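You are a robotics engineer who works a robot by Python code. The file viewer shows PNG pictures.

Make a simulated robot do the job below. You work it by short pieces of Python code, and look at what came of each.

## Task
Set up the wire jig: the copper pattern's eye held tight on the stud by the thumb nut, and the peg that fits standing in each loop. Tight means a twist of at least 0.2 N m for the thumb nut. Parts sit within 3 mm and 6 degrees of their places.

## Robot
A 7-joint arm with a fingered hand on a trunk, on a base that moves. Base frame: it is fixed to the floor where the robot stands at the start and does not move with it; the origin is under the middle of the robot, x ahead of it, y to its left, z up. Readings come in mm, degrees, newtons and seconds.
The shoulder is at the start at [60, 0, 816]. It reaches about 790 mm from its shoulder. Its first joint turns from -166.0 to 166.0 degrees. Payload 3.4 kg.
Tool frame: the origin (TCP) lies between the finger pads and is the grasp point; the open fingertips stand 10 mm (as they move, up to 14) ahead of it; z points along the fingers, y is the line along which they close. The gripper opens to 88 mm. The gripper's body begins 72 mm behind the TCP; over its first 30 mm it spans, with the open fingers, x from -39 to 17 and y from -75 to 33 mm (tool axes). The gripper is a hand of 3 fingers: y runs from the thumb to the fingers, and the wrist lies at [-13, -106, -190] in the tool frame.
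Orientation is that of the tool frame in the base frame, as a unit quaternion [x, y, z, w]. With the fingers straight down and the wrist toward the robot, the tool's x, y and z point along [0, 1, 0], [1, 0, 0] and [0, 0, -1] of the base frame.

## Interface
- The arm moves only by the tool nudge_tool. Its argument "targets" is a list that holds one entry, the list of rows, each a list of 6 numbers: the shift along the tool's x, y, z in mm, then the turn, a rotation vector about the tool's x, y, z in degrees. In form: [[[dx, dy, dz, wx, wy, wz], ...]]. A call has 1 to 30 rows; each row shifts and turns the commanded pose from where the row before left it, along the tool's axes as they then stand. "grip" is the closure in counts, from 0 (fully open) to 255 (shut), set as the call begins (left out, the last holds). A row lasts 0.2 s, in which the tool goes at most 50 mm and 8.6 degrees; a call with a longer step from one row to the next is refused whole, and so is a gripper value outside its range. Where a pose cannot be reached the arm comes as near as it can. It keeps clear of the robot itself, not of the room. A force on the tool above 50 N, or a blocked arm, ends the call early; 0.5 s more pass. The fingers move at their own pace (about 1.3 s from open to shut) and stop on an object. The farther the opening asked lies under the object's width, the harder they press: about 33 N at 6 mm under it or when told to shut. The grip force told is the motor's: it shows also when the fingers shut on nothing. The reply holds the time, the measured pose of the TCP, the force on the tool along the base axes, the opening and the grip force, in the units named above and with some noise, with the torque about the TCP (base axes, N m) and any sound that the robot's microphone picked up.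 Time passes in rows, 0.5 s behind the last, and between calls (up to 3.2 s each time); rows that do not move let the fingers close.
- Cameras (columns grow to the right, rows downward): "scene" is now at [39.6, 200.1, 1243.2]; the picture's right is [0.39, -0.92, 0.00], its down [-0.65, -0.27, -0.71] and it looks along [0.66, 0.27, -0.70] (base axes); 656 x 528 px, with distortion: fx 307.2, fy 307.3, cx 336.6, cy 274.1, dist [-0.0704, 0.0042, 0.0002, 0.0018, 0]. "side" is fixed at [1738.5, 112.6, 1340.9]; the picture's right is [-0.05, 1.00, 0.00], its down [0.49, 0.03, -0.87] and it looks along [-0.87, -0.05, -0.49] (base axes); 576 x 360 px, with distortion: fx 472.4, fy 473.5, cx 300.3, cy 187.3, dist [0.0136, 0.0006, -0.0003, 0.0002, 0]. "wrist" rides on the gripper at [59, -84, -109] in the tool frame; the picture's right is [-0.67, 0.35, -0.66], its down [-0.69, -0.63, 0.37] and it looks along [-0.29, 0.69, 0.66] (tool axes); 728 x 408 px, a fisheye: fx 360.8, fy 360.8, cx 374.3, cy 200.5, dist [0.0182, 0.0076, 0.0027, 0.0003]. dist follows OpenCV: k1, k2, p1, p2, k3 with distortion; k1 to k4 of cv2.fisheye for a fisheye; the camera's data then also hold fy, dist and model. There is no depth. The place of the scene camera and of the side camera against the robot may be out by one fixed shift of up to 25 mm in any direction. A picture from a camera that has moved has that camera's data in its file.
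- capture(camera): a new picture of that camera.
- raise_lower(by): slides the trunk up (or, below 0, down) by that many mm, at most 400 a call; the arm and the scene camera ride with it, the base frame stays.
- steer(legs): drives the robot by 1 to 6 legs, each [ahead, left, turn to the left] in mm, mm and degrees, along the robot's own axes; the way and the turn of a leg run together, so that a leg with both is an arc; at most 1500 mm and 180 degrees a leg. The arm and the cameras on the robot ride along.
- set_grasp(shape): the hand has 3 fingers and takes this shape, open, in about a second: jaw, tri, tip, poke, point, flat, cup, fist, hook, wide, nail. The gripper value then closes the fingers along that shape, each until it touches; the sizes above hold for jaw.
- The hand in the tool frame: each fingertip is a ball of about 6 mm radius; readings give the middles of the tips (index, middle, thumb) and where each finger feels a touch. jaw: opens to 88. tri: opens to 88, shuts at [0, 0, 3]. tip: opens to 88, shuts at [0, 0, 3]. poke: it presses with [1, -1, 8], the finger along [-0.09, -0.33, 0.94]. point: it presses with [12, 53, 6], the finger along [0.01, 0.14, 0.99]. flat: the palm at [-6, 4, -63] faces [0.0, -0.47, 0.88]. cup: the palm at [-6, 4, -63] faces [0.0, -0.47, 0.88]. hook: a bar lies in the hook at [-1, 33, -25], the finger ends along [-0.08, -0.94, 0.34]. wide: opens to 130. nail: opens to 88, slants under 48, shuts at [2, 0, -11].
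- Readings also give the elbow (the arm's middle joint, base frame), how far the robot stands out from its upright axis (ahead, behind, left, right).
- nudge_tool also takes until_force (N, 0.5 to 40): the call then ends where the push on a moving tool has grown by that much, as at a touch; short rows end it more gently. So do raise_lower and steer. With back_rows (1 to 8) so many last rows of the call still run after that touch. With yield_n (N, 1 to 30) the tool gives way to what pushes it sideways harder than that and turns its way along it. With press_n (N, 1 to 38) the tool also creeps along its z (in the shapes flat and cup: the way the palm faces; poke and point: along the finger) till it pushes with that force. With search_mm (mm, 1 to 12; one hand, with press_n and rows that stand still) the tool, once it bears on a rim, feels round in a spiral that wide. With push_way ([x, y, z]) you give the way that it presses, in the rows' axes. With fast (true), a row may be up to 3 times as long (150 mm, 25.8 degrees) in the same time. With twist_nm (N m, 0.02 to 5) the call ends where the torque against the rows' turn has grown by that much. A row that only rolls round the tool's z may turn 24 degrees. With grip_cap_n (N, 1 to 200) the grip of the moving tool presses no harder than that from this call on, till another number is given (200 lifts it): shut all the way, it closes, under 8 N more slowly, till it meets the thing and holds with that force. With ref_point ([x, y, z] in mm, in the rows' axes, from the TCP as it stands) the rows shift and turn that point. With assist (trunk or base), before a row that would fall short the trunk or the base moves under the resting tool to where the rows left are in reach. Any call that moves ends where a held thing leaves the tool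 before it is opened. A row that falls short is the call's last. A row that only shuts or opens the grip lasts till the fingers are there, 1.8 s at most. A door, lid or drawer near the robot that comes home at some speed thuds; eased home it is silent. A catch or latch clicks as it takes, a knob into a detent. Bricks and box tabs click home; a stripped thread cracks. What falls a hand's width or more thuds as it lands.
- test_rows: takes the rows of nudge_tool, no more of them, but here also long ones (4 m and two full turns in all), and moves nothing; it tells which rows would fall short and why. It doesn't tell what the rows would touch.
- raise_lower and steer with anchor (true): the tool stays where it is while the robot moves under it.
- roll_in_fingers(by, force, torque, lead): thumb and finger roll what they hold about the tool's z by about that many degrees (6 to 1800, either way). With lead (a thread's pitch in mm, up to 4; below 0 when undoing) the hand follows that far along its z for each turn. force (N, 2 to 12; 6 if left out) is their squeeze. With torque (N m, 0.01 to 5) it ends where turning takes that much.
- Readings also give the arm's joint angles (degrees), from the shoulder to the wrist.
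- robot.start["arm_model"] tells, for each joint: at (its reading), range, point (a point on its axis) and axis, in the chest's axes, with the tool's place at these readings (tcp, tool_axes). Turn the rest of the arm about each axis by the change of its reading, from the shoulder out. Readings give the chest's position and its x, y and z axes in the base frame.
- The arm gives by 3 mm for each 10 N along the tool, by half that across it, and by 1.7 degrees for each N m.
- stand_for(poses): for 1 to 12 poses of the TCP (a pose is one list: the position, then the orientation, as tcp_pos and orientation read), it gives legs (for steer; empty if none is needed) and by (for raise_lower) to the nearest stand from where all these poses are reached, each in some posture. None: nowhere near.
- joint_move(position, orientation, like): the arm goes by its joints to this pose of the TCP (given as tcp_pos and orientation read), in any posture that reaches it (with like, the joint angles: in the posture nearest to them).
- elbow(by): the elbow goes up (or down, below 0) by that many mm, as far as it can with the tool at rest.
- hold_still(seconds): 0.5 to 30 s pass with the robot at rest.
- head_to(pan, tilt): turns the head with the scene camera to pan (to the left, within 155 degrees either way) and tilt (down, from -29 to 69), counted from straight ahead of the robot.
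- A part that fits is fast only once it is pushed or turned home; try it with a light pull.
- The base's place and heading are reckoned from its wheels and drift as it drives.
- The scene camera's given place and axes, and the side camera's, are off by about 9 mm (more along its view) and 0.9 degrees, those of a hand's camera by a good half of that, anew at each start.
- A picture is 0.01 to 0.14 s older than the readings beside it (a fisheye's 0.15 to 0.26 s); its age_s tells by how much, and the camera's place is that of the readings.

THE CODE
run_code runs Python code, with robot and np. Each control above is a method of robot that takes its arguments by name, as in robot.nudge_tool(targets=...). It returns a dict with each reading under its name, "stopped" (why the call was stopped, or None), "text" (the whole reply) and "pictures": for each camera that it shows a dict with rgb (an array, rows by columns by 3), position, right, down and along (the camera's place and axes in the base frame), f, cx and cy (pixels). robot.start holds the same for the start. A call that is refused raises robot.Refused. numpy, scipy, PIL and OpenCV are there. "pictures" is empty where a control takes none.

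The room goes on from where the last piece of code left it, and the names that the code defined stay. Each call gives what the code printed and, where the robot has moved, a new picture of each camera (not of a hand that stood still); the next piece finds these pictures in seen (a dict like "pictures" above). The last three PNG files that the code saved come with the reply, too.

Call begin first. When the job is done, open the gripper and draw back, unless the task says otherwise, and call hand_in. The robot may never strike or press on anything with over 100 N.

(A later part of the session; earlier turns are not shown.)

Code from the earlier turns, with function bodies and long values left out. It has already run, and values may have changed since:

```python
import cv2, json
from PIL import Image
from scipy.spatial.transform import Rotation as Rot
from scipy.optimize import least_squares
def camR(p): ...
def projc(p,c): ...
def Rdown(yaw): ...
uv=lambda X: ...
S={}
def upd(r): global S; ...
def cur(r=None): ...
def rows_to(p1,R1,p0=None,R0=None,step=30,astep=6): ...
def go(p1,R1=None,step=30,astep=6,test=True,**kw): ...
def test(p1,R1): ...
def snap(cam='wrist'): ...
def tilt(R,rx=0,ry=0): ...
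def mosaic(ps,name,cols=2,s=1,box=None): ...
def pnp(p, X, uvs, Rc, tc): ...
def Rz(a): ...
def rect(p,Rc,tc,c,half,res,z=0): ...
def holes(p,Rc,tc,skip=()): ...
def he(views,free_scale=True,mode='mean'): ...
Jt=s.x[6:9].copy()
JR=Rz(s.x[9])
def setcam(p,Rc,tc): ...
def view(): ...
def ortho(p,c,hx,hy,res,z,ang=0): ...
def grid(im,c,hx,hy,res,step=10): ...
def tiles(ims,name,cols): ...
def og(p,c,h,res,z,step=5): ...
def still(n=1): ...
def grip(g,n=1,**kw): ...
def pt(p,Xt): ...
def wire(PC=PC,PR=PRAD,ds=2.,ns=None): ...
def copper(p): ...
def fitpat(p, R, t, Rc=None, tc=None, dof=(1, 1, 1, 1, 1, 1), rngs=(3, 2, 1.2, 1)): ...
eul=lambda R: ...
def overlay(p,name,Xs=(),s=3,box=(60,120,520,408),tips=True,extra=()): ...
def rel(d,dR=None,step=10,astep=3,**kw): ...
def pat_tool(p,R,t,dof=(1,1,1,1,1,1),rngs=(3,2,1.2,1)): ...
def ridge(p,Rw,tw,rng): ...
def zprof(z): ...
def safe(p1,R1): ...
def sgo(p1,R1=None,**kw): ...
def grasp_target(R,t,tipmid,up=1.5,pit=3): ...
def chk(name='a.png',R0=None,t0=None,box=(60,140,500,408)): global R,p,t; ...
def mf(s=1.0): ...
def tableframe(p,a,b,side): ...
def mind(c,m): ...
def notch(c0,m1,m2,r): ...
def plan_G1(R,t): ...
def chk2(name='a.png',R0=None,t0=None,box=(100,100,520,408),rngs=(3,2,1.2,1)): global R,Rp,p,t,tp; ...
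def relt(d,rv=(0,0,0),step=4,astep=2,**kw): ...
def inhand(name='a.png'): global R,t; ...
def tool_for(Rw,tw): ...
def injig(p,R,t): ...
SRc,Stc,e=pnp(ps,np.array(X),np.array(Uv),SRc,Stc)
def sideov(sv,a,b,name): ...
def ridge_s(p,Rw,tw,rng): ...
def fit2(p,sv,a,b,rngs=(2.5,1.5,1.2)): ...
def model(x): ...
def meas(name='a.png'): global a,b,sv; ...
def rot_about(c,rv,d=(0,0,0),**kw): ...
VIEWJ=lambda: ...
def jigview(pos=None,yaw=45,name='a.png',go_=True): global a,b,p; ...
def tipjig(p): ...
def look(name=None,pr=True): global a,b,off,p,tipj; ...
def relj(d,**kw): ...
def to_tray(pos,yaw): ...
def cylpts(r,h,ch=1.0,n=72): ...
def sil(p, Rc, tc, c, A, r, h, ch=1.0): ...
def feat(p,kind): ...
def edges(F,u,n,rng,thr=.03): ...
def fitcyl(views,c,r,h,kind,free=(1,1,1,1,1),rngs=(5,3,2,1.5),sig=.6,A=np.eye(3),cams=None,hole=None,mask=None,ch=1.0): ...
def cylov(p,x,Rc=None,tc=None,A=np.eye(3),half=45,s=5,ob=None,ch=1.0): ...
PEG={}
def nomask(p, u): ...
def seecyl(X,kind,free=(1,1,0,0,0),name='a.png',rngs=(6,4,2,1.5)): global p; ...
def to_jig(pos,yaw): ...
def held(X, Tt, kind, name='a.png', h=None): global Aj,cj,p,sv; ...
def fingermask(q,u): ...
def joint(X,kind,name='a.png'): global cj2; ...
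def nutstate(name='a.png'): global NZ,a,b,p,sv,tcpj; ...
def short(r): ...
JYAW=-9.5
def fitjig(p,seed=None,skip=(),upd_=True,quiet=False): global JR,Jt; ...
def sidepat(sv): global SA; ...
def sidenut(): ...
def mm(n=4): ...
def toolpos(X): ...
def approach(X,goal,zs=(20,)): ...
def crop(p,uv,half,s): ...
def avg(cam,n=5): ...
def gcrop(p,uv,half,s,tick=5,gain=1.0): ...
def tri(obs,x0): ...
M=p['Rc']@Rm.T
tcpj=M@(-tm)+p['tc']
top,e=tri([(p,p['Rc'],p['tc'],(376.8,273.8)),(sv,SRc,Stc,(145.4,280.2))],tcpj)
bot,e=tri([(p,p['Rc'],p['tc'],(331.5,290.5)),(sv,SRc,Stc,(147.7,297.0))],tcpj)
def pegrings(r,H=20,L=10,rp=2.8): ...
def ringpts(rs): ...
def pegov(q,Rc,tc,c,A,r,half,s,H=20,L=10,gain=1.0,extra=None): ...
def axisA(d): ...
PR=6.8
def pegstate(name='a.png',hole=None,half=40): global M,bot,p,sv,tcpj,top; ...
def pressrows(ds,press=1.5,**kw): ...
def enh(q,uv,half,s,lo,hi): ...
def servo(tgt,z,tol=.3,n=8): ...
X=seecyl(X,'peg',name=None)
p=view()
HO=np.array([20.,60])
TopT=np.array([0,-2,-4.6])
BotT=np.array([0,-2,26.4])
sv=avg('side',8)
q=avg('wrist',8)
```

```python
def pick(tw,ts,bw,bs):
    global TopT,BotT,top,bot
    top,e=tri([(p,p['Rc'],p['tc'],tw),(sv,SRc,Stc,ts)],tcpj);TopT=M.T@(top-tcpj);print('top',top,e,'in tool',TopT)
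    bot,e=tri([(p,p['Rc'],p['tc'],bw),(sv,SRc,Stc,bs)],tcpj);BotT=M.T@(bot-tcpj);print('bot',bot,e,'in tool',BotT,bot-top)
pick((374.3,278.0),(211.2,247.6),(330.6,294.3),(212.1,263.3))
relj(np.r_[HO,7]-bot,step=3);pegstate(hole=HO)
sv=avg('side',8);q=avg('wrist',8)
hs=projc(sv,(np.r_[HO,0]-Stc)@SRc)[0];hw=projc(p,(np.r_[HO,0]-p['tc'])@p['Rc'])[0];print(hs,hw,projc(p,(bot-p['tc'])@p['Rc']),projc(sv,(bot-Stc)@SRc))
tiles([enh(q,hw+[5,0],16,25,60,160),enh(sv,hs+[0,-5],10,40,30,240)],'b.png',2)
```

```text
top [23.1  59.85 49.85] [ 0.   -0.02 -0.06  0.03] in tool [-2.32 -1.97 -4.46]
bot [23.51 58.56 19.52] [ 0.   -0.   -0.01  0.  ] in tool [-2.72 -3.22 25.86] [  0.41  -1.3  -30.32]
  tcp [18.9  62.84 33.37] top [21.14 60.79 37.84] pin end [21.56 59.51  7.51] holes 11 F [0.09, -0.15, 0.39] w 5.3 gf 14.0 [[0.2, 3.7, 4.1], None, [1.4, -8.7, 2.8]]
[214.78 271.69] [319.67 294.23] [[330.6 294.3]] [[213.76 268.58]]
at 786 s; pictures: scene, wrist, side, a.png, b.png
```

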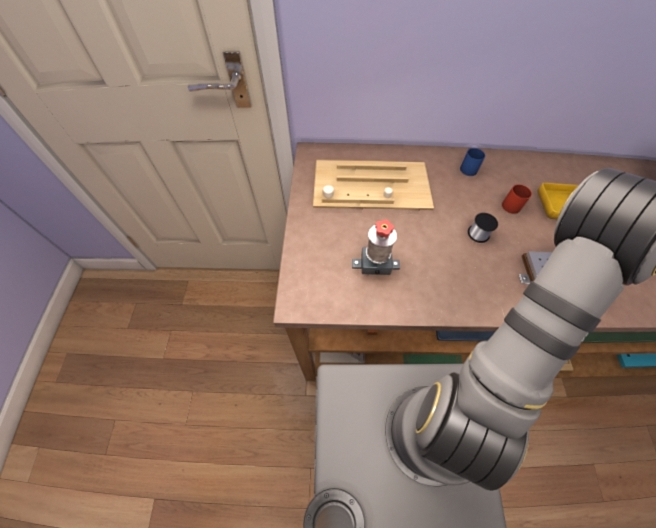

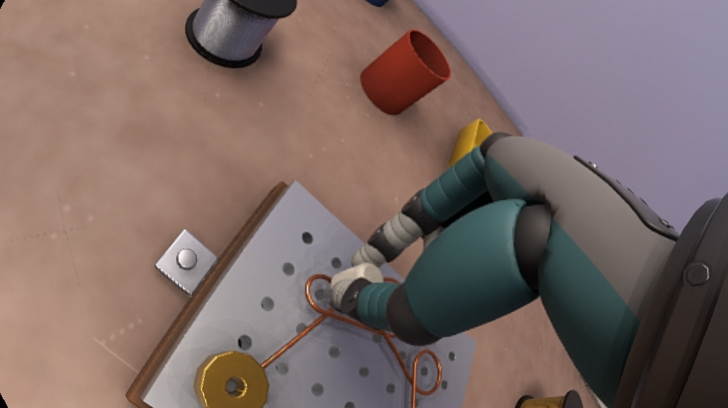

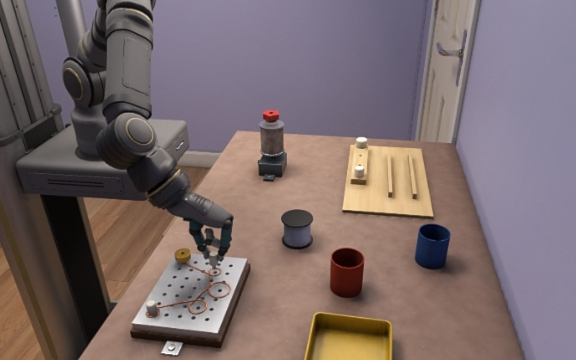

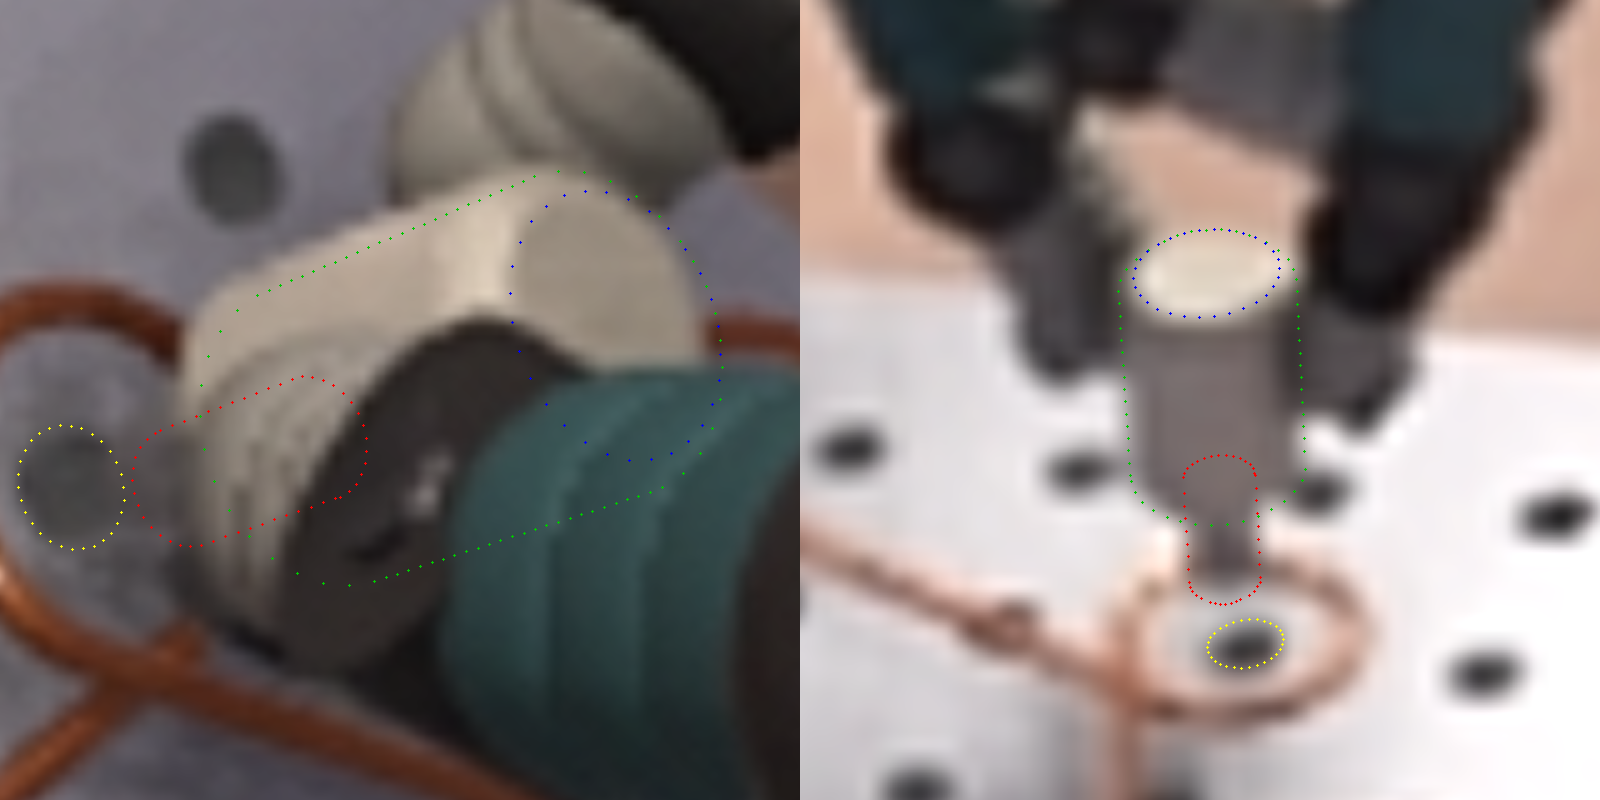

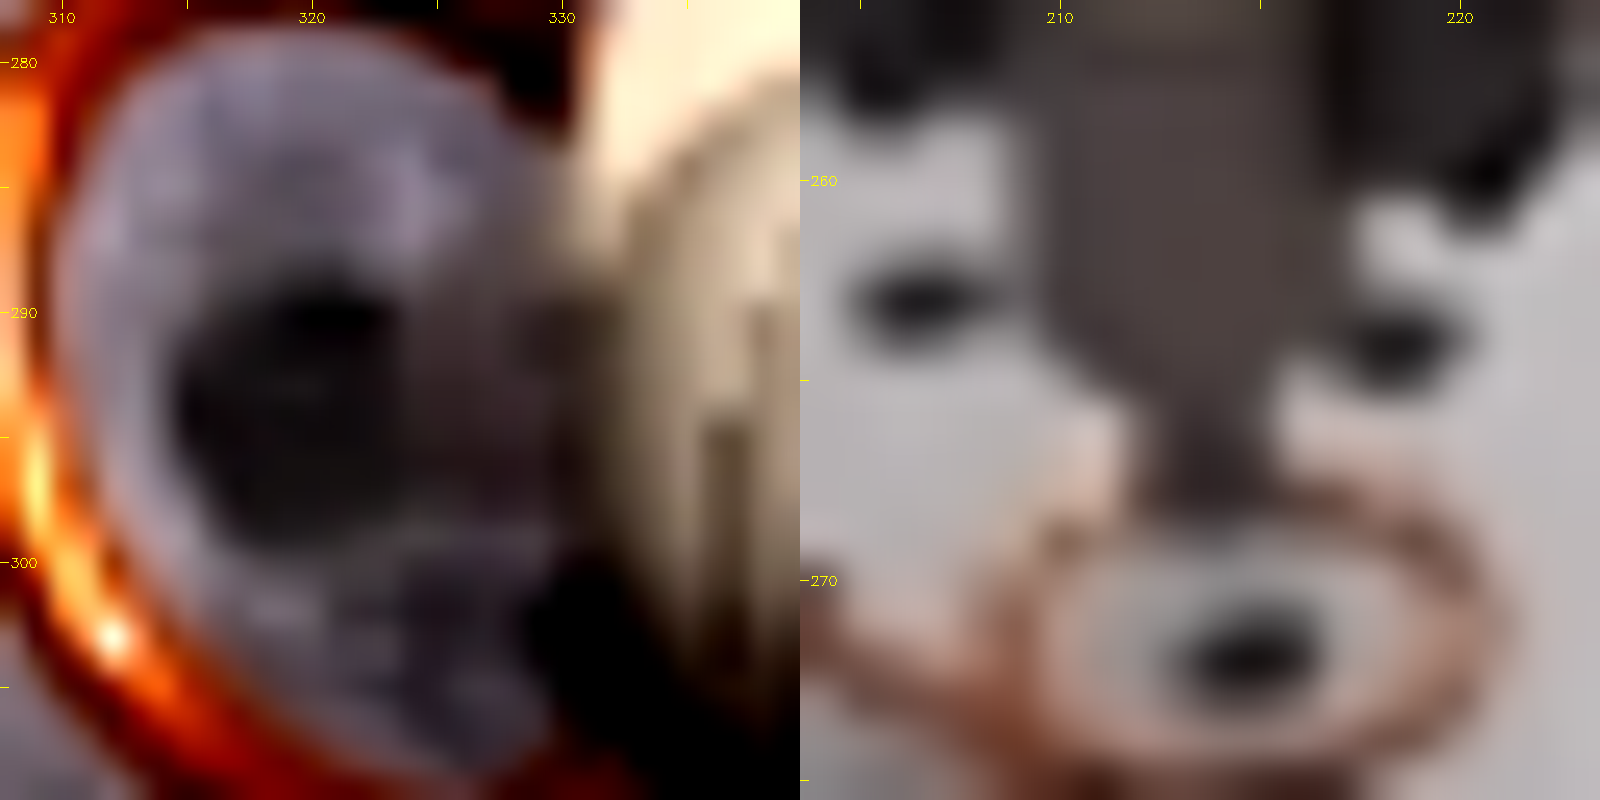

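```python
ts=projc(sv,(top-Stc)@SRc)[0]
pick((373.5,277.2),ts+[0,.1],(327.6,293.0),(213.65,268.3))
def lookpin(lo=60,hi=160):
    global q,sv
    pegstate(hole=HO,half=40 if PR<8 else 50)
    sv=avg('side',8);q=avg('wrist',8)
    hs=projc(sv,(np.r_[HO,0]-Stc)@SRc)[0];hw=projc(p,(np.r_[HO,0]-p['tc'])@p['Rc'])[0];print('hole px',hw,hs,'pin px',projc(p,(bot-p['tc'])@p['Rc']),projc(sv,(bot-Stc)@SRc),'top px',projc(p,(top-p['tc'])@p['Rc']),projc(sv,(top-Stc)@SRc))
    tiles([enh(q,hw+[3,0],16,25,lo,hi),enh(sv,hs+[0,-3],10,40,30,240)],'b.png',2)
relj(np.r_[HO,2.5]-bot,step=1.5);pegstate(None)
servo(tcpj[:2]+HO-bot[:2],tcpj[2]+2-bot[2]);lookpin()
```

```text
top [20.8  60.98 37.6 ] [-0.    0.06  0.2  -0.1 ] in tool [-1.98 -1.8  -4.22]
bot [20.11 59.25  7.1 ] [-0.01  0.08  0.26 -0.11] in tool [-1.28 -3.53 26.27] [ -0.69  -1.72 -30.49]
  tcp [18.23 64.12 28.68] top [20.15 62.27 32.91] pin end [19.4  60.51  2.42] holes 10 F [0.26, -0.18, -0.02] w 5.2 gf 13.8 [[0.3, 3.7, 4.0], None, [0.2, -9.4, 2.1]]
  tcp [18.26 64.1  28.64] top [20.17 62.24 32.87] pin end [19.44 60.48  2.38] holes 10 F [0.02, -0.53, -0.14] w 5.2 gf 14.3 [[0.3, 4.1, 4.2], None, [0.1, -9.2, 2.7]]
  tcp [18.78 64.04 28.45] top [20.68 62.18 32.67] pin end [19.99 60.45  2.18] holes 10 F [-0.18, 0.14, -0.21] w 5.2 gf 14.2 [[-0.3, 4.8, 4.1], None, [0.2, -9.4, 1.7]]
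STOPPED stopped in row 1: the held thing left the tool; the commanded pose is now the measured one
  tcp [19.39 64.13 27.7 ] top [21.3  62.26 31.92] pin end [20.55 60.56  1.43] holes 12 F [-0.21, 0.17, 0.52] w 0.0 gf 14.4 None
  tcp [18.46 63.92 28.45] top [20.37 62.05 32.68] pin end [19.66 60.33  2.19] holes 13 F [-0.3, -0.14, 0.17] w 0.0 gf 14.0 None
  tcp [19.55 63.63 28.04] top [21.46 61.77 32.26] pin end [20.75 60.06  1.77] holes 13 F [0.27, 0.03, -0.07] w 0.0 gf 13.7 None
  tcp [18.8  64.05 28.53] top [20.7  62.19 32.75] pin end [20.   60.5   2.26] holes 13 F [-0.27, -0.46, 0.58] w 0.0 gf 13.9 None
  tcp [18.89 63.57 28.08] top [20.8  61.71 32.3 ] pin end [20.1  59.98  1.81] holes 12 F [-0.18, -0.06, 0.04] w 0.0 gf 14.3 None
  tcp [18.89 63.61 28.14] top [20.79 61.76 32.37] pin end [20.1  60.    1.88] holes 13 F [0.18, 0.02, -0.06] w 0.0 gf 13.8 None
hole px [325.17 293.63] [214.78 271.69] pin px [[327.59 293.08]] [[214.66 270.81]] top px [[373.5  277.26]] [[213.83 255.89]]
at 795 s; pictures: scene, wrist, side, a.png, b.png
```

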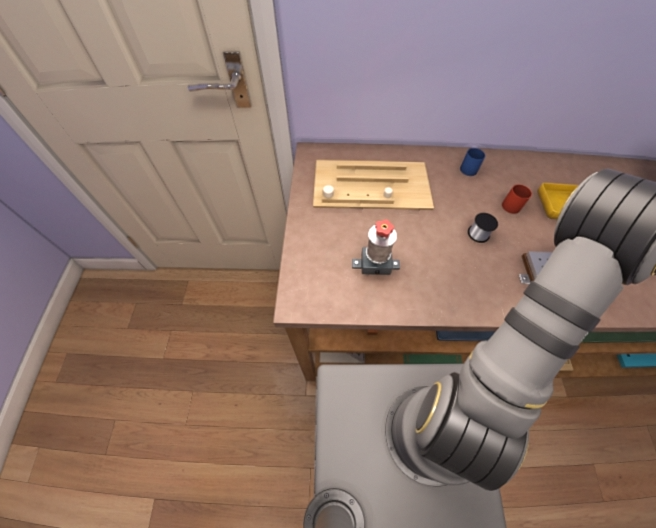

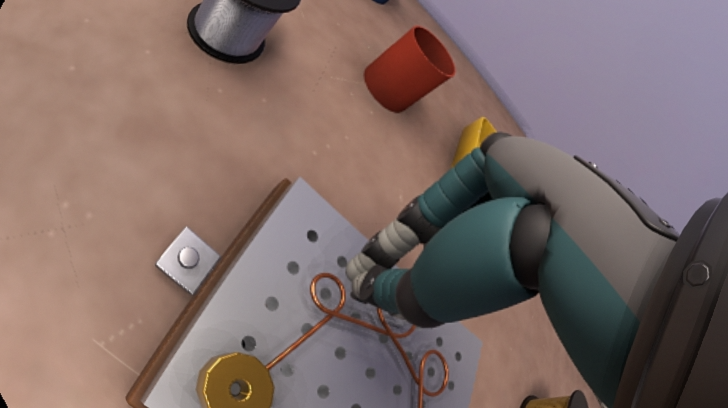

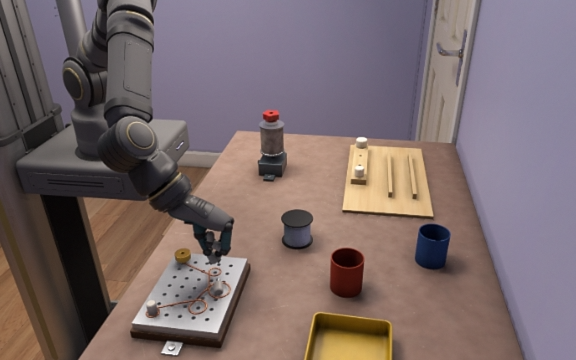

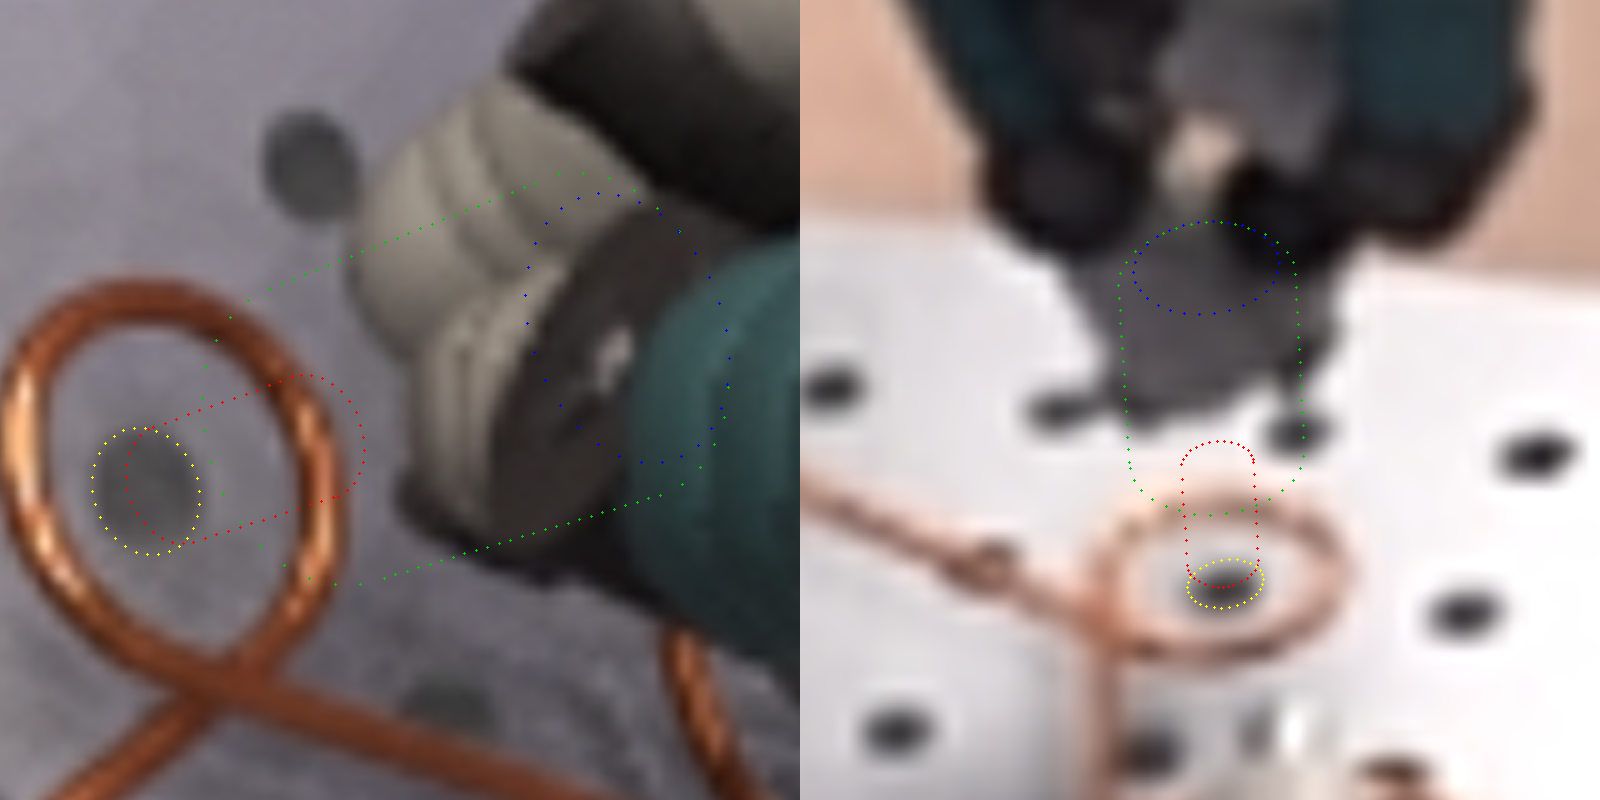

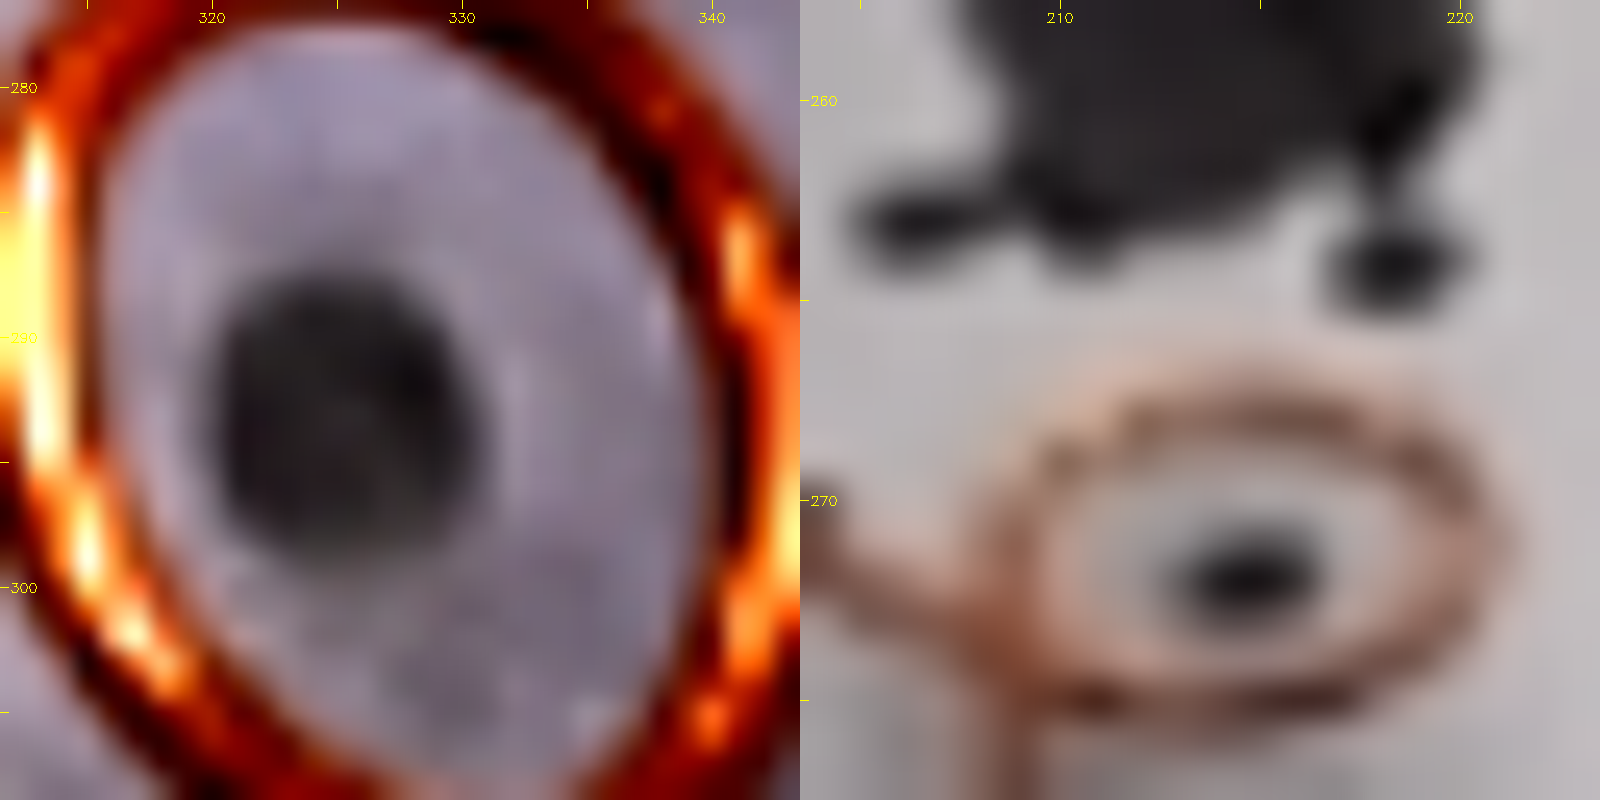

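```python
relj([0,0,40],step=8);grip(130,2,grip_cap_n=6)
sgo(Jt+JR@[78,35,75],Rdown(JYAW+60),step=15)
p=view();fitjig(p);sv=avg('side',6)
im,_,_=rect(p,p['Rc'],p['tc'],(60,50),80,.16,5);Image.fromarray(np.clip(im[::-1],0,255).astype(np.uint8)).save('a.png')
tiles([gcrop(p,projc(p,([60,75,5]-p['tc'])@p['Rc'])[0],66,6,tick=10),gcrop(sv,(216,288),33,12)],'b.png',2)
```

```text
jig: holes 21 rms 0.1 at [1152.1  -152.41  846.79] [-0.05  0.08 -9.53]
at 800 s; pictures: scene, wrist, side, a.png, b.png
```

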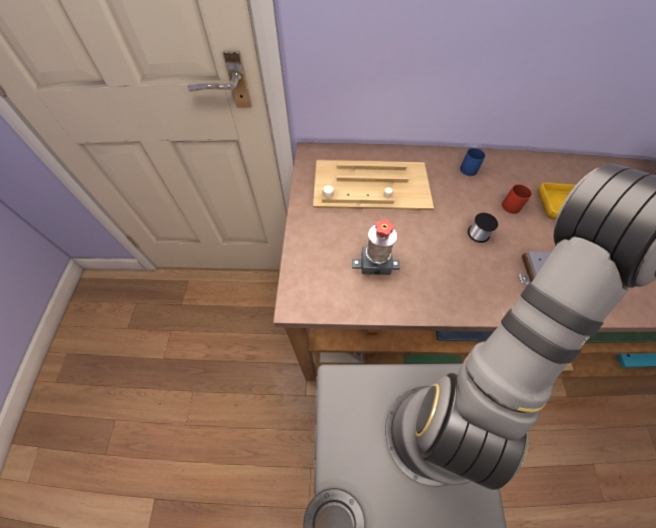

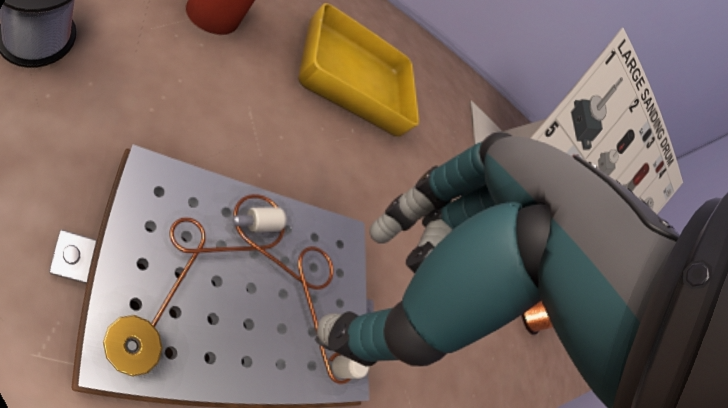

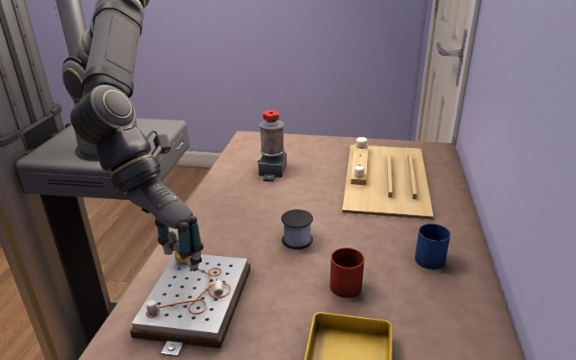

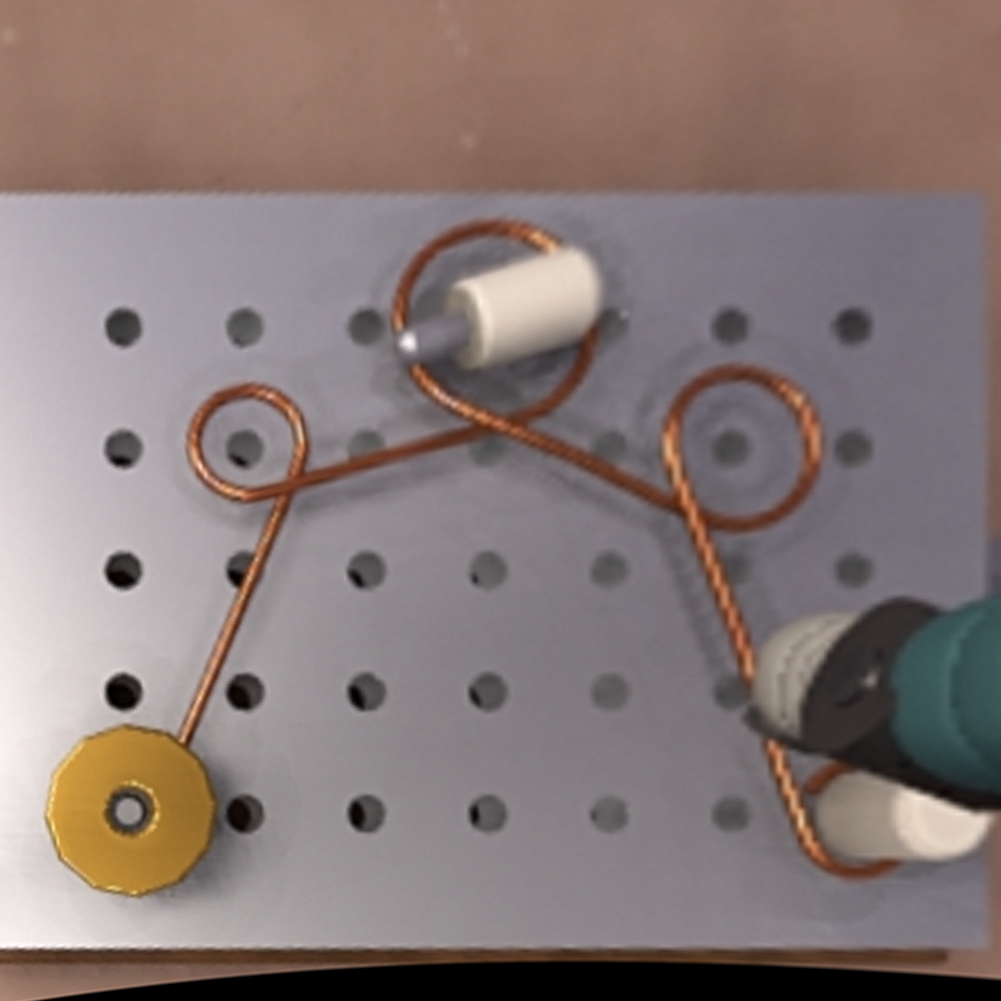

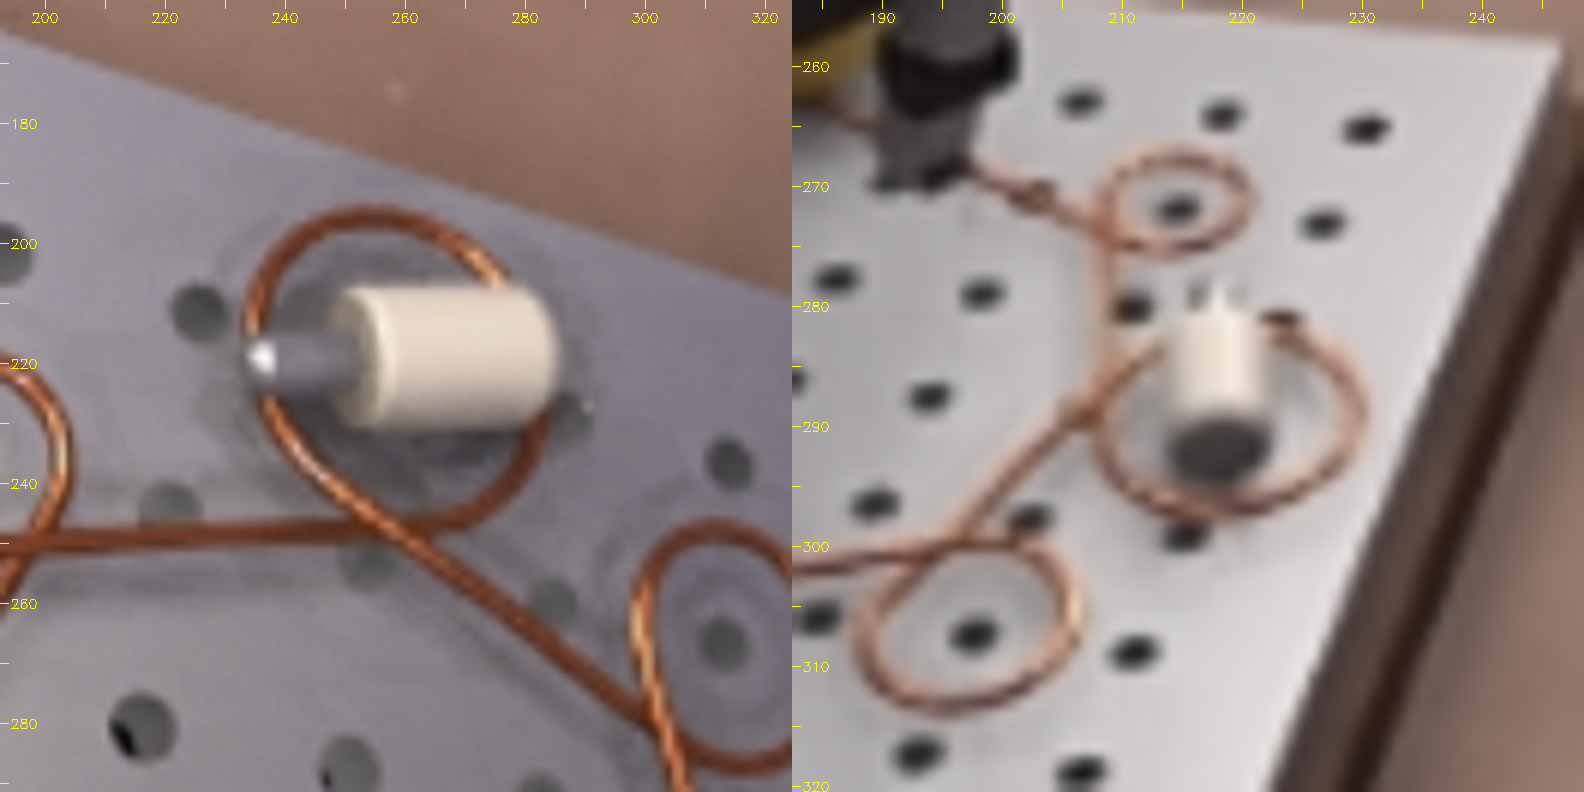

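```python
def lyA(az,el=0):
    az,el=np.radians([az,el]);d=np.array([np.cos(az)*np.cos(el),np.sin(az)*np.cos(el),np.sin(el)]);x=np.cross([0,0,1],d);x/=np.linalg.norm(x);return np.c_[x,np.cross(d,x),d]
V=[p]
sgo(Jt+JR@[75,70,60],Rdown(JYAW+107),step=15);p=view();fitjig(p);V.append(p)
def featc(q):
    a_=q['rgb'].astype(np.float32);return np.log(a_[...,1]+20)*1.0+(a_[...,1]-a_[...,2])/(a_.sum(2)+30)*4
def fitly(V,x,r=6.8,H=20,rngs=(4,2.5,1.5)):
    Fs=[featc(q) for q in V]
    for rng in rngs:
        ob=[]
        for q,F in zip(V,Fs):
            o=sil(q,q['Rc'],q['tc'],x[:3],lyA(*x[3:5]),r,H,1.2);u_,ok=edges(F,o[:,3:5],o[:,5:7],rng,.05);ob.append((o[ok],u_[ok]))
        def f(y):
            res=[]
            for q,(o,u_) in zip(V,ob):
                U=projc(q,(cylpts(r,H,1.2)@lyA(*y[3:5]).T+y[:3]-q['tc'])@q['Rc']);m=U[o[:,0].astype(int)]*(1-o[:,2:3])+U[o[:,1].astype(int)]*o[:,2:3];res.append(((m-u_)*o[:,5:7]).sum(1))
            return np.concatenate(res)
        s=least_squares(f,x,loss='soft_l1',f_scale=.4);x=s.x
    print(x,len(s.fun),np.median(abs(s.fun)));return x
LY=fitly(V,np.array([73.,84,7,17,0]))
tiles([pegov(q,q['Rc'],q['tc'],LY[:3],lyA(*LY[3:]),6.8,44,6,20,11) for q in V]+[pegov(sv,SRc,Stc,LY[:3],lyA(*LY[3:]),6.8,22,12,20,11)],'a.png',3)
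```

```text
jig: holes 16 rms 0.05 at [1150.48 -152.32  846.76] [-0.05 -0.08 -9.65]
[71.49 82.    7.54 16.97 -1.26] 206 0.2380443561426108
at 803 s; pictures: scene, wrist, side, a.png
```

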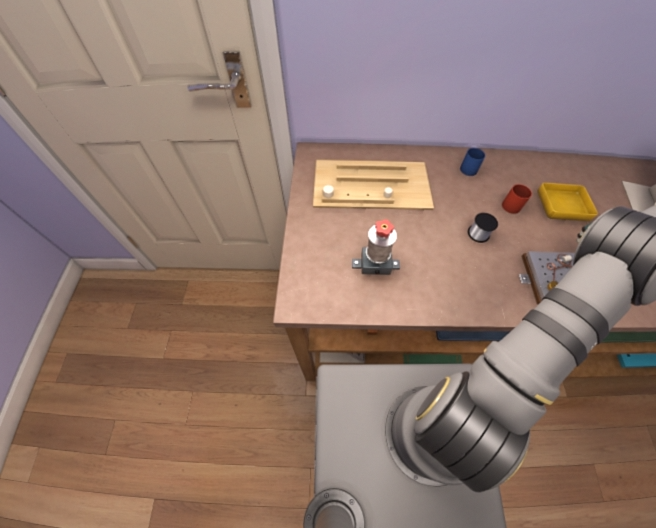

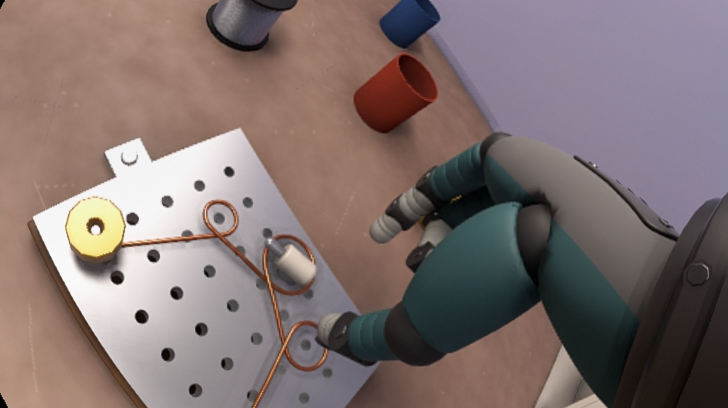

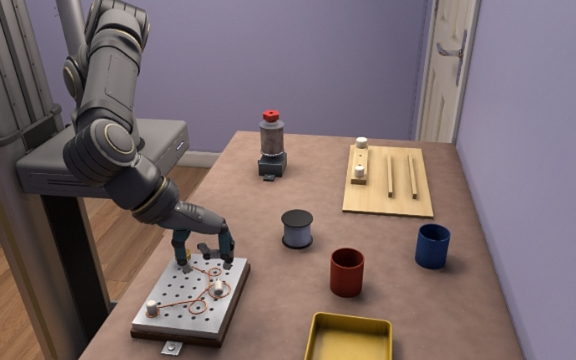

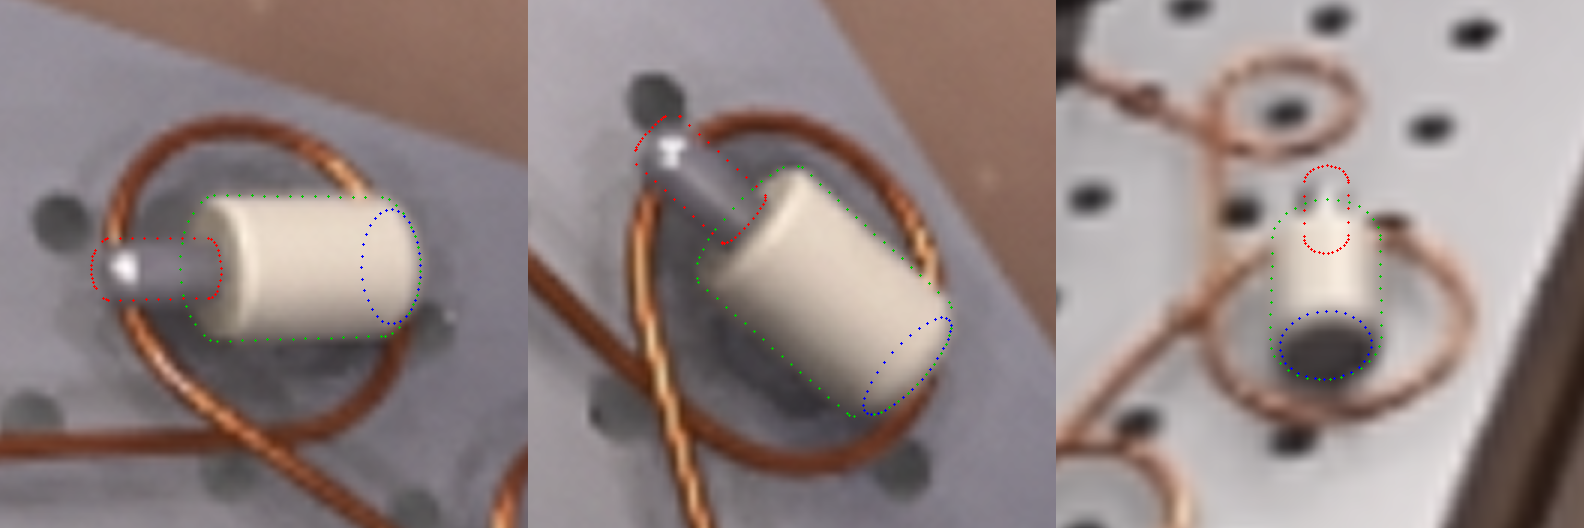

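```python
def Rtilt(az,al):
    d=np.array([np.cos(np.radians(az)),np.sin(np.radians(az)),0]);y=np.cross([0,0,1],d);z=-np.cos(np.radians(al))*np.array([0,0,1.])-np.sin(np.radians(al))*d
    return JR@np.c_[np.cross(y,z),y,z]
def rowsvia(poses,step=100,astep=20):
    p0,R0=cur();rows=[]
    for p1,R1 in poses:
        rv=Rot.from_matrix(R0.T@R1).as_rotvec();n=int(max(1,np.ceil(np.linalg.norm(p1-p0)/step),np.ceil(np.degrees(np.linalg.norm(rv))/astep)))
        for k in range(n):
            Rk=R0@Rot.from_rotvec(rv*k/n).as_matrix();rows.append([float(v) for v in np.r_[Rk.T@(p1-p0)/n,np.degrees(rv)/n]])
        p0,R0=p1,R1
    return rows
G=np.array([63.4,79.5,8.]);print(S['joint angles'])
for al in (40,45,50):
    ps=[(Jt+JR@(G+[0,0,45]),Rtilt(17,al)),(Jt+JR@G,Rtilt(17,al)),(Jt+JR@(G+[0,0,30]),Rtilt(17,al)),(Jt+JR@(G+[0,0,30]),Rtilt(17,al-90)),(Jt+JR@[20,60,12],Rtilt(17,al-90))]
    print(al,robot.test_rows(targets=[rowsvia(ps)])['text'])
print([ (j['range']) for j in robot.start['arm_model']['joints']] if 'joints' in robot.start['arm_model'] else robot.start['arm_model'])
```

```text
[41.6, 52.8, -32.8, 65.6, 66.3, 72.7, -102.3]
40 would fall short: row 2, 3, 4, 5, 6 (row 2: the arm is stretched; short by 2.0 mm and 6.0 degrees; another posture of the arm reaches the last pose; with assist the robot looks for a place from which the rows are in reach)
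fingertips at the last pose, as now bent (base frame): [[1180.0, -70.0, 856.0], [1156.0, -104.0, 889.0], [1187.0, -125.0, 857.0]]
45 would fall short: row 2, 3, 4, 5, 6 (row 2: the arm is stretched; short by 3.0 mm and 10.0 degrees; another posture of the arm reaches the last pose; with assist the robot looks for a place from which the rows are in reach)
fingertips at the last pose, as now bent (base frame): [[1180.0, -70.0, 856.0], [1159.0, -103.0, 891.0], [1187.0, -125.0, 856.0]]
50 would fall short: row 2, 3, 4, 5, 6, 7 (row 2: the arm is stretched; short by 4.0 mm and 13.0 degrees; another posture of the arm reaches the last pose; with assist the robot looks for a place from which the rows are in reach)
fingertips at the last pose, as now bent (base frame): [[1180.0, -70.0, 856.0], [1162.0, -103.0, 893.0], [1187.0, -125.0, 856.0]]
{'at': [27.24, 14.79, -10.02, 35.2, 23.6, 97.91, -26.1], 'range': [[-164.0, 164.0], [-84.0, 118.0], [-147.0, 147.0], [2.0, 147.0], [-164.0, 164.0], [-115.0, 115.0], [-172.0, 172.0]], 'point': [[60.3, -0.2, -153.2], [60.3, -0.2, 0.3], [78.1, -9.4, 75.8], [145.8, -50.9, 243.4], [191.3, -80.1, 333.6], [323.9, -172.2, 469.8], [366.0, -172.1, 413.9]], 'axis': [[-0.0004, 0.0003, -1.0], [0.4577, 0.8891, 0.0001], [0.2274, -0.1171, 0.9667], [0.6002, 0.7986, -0.0445], [0.6279, -0.436, 0.6447], [0.3516, 0.8979, 0.2648], [0.6014, 0.0001, -0.799]], 'slides': [False, False, False, False, False, False, False], 'tcp': [429.7, -159.4, 280.0], 'tool_axes': [[0.0001, 1.0, 0.0002], [1.0, -0.0001, -0.0006], [-0.0006, 0.0002, -1.0]]}
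at 803 s; pictures: scene, wrist, side
```

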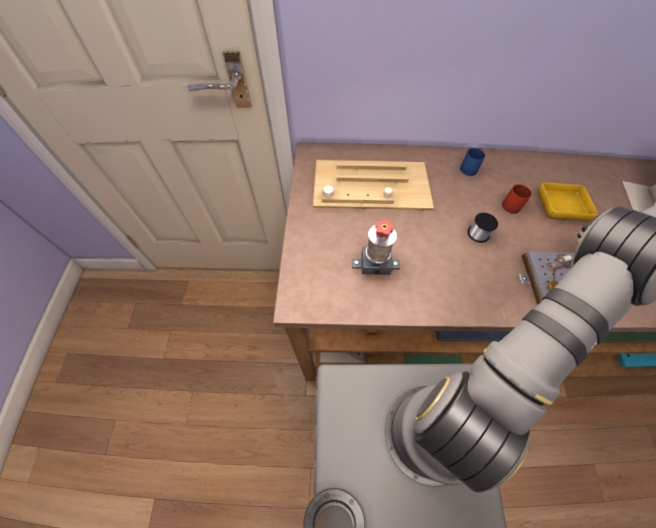

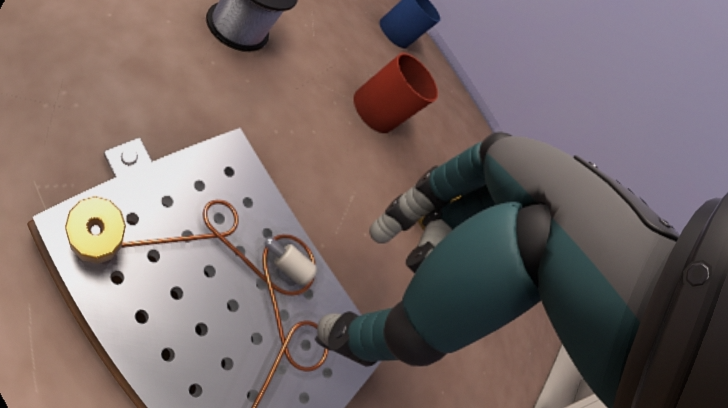

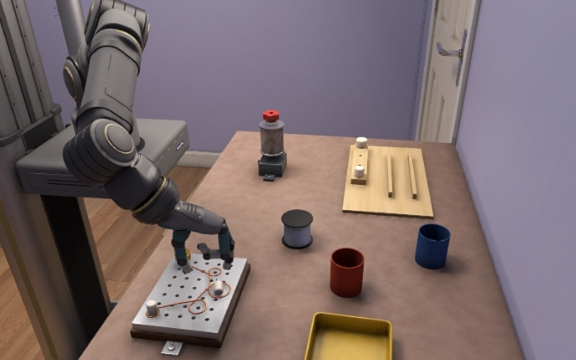

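```python
al=45
ps=[(Jt+JR@(G+[0,0,45]),Rtilt(17,al)),(Jt+JR@G,Rtilt(17,al)),(Jt+JR@(G+[0,0,30]),Rtilt(17,0)),(Jt+JR@(G+[0,0,30]),Rtilt(17,al-90)),(Jt+JR@[20,60,12],Rtilt(17,al-90))]
print(robot.stand_for(poses=[[float(v) for v in np.r_[a_,Rot.from_matrix(b_).as_quat()]] for a_,b_ in ps])['text'])
r=upd(robot.head_to(pan=-75,tilt=62));s1=snap('scene');Image.fromarray(s1['rgb']).save('a.png');print(s1['position'],s1['along'],S['stands out'])
r=upd(robot.head_to(pan=-125,tilt=62));s2=snap('scene');Image.fromarray(s2['rgb']).save('b.png')
r=upd(robot.head_to(pan=-30,tilt=62))
```

```text
legs: [[-75.0, -300.0, 0.0]]
by: 0.0
[ 692.7 -473.4 1443.7] [ 0.47  0.06 -0.88] [456.0, 277.0, 280.0, 488.0]
at 808 s; pictures: scene, wrist, side, a.png, b.png
```

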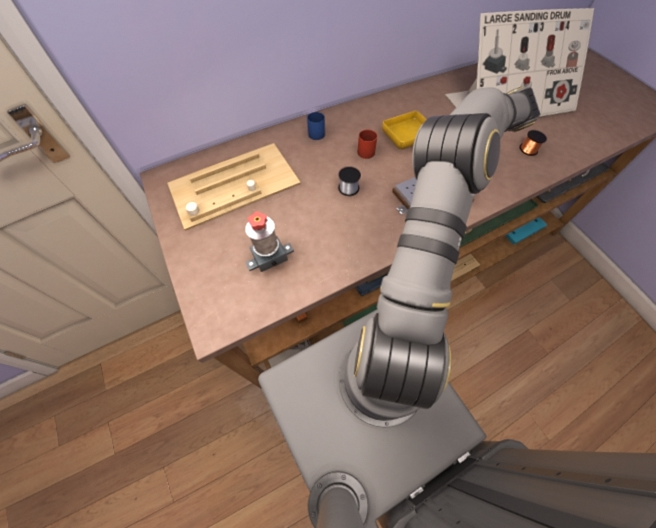

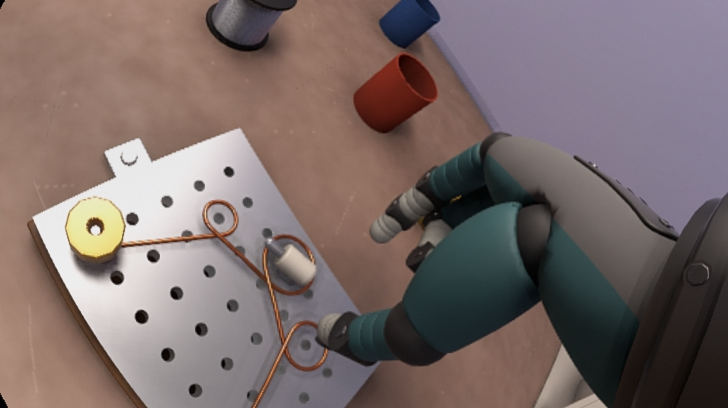

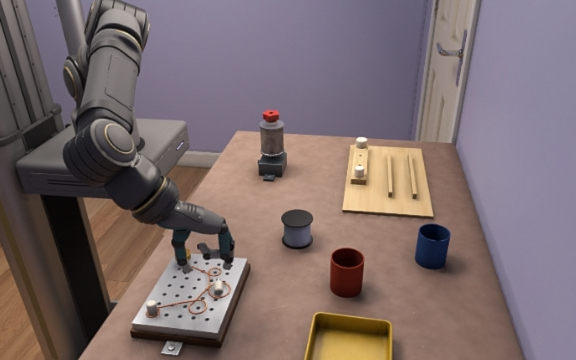

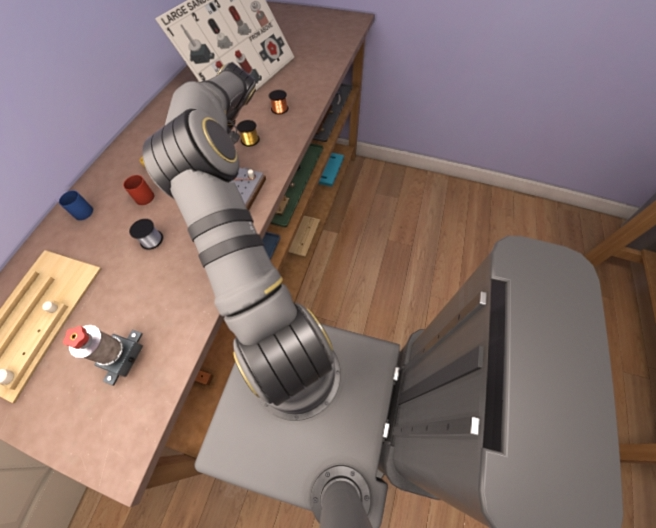

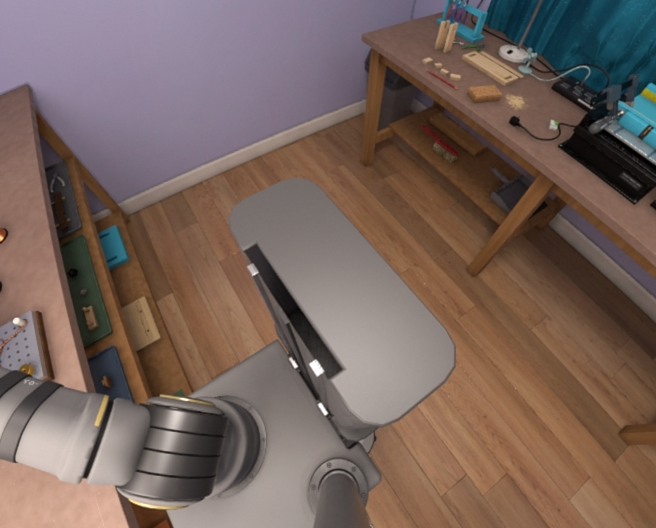

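```python
sgo(Jt+JR@[70,50,130],Rdown(JYAW+90),step=15)
r=upd(robot.steer(legs=[[-40,-250,0]],anchor=True));print(r['stopped'],S['robot x, y, heading'],S['tcp_pos'],S['joint angles'],S['elbow'])
r=upd(robot.head_to(pan=0,tilt=60))
sgo(Jt+JR@[75,40,90],Rdown(JYAW+80),step=15)
p=view();im=p['rgb'].copy()
for i in range(7):
    for j in range(5):
        u_=projc(p,(Jt+JR@[i*20,j*20,0]-p['position'])@camR(p))[0];cv2.circle(im,(int(round(u_[0])),int(round(u_[1]))),1,(0,255,0),-1)
Image.fromarray(im).resize((1456,816),Image.BICUBIC).save('a.png')
```

```text
None [1013.5, -519.5, 81.5] [1225.2, -116.5, 978.0] [-2.9, -0.5, -34.4, 123.3, 38.4, 29.7, -60.0] [1046.5, -436.1, 1304.1]
at 818 s; pictures: scene, wrist, side, a.png
```

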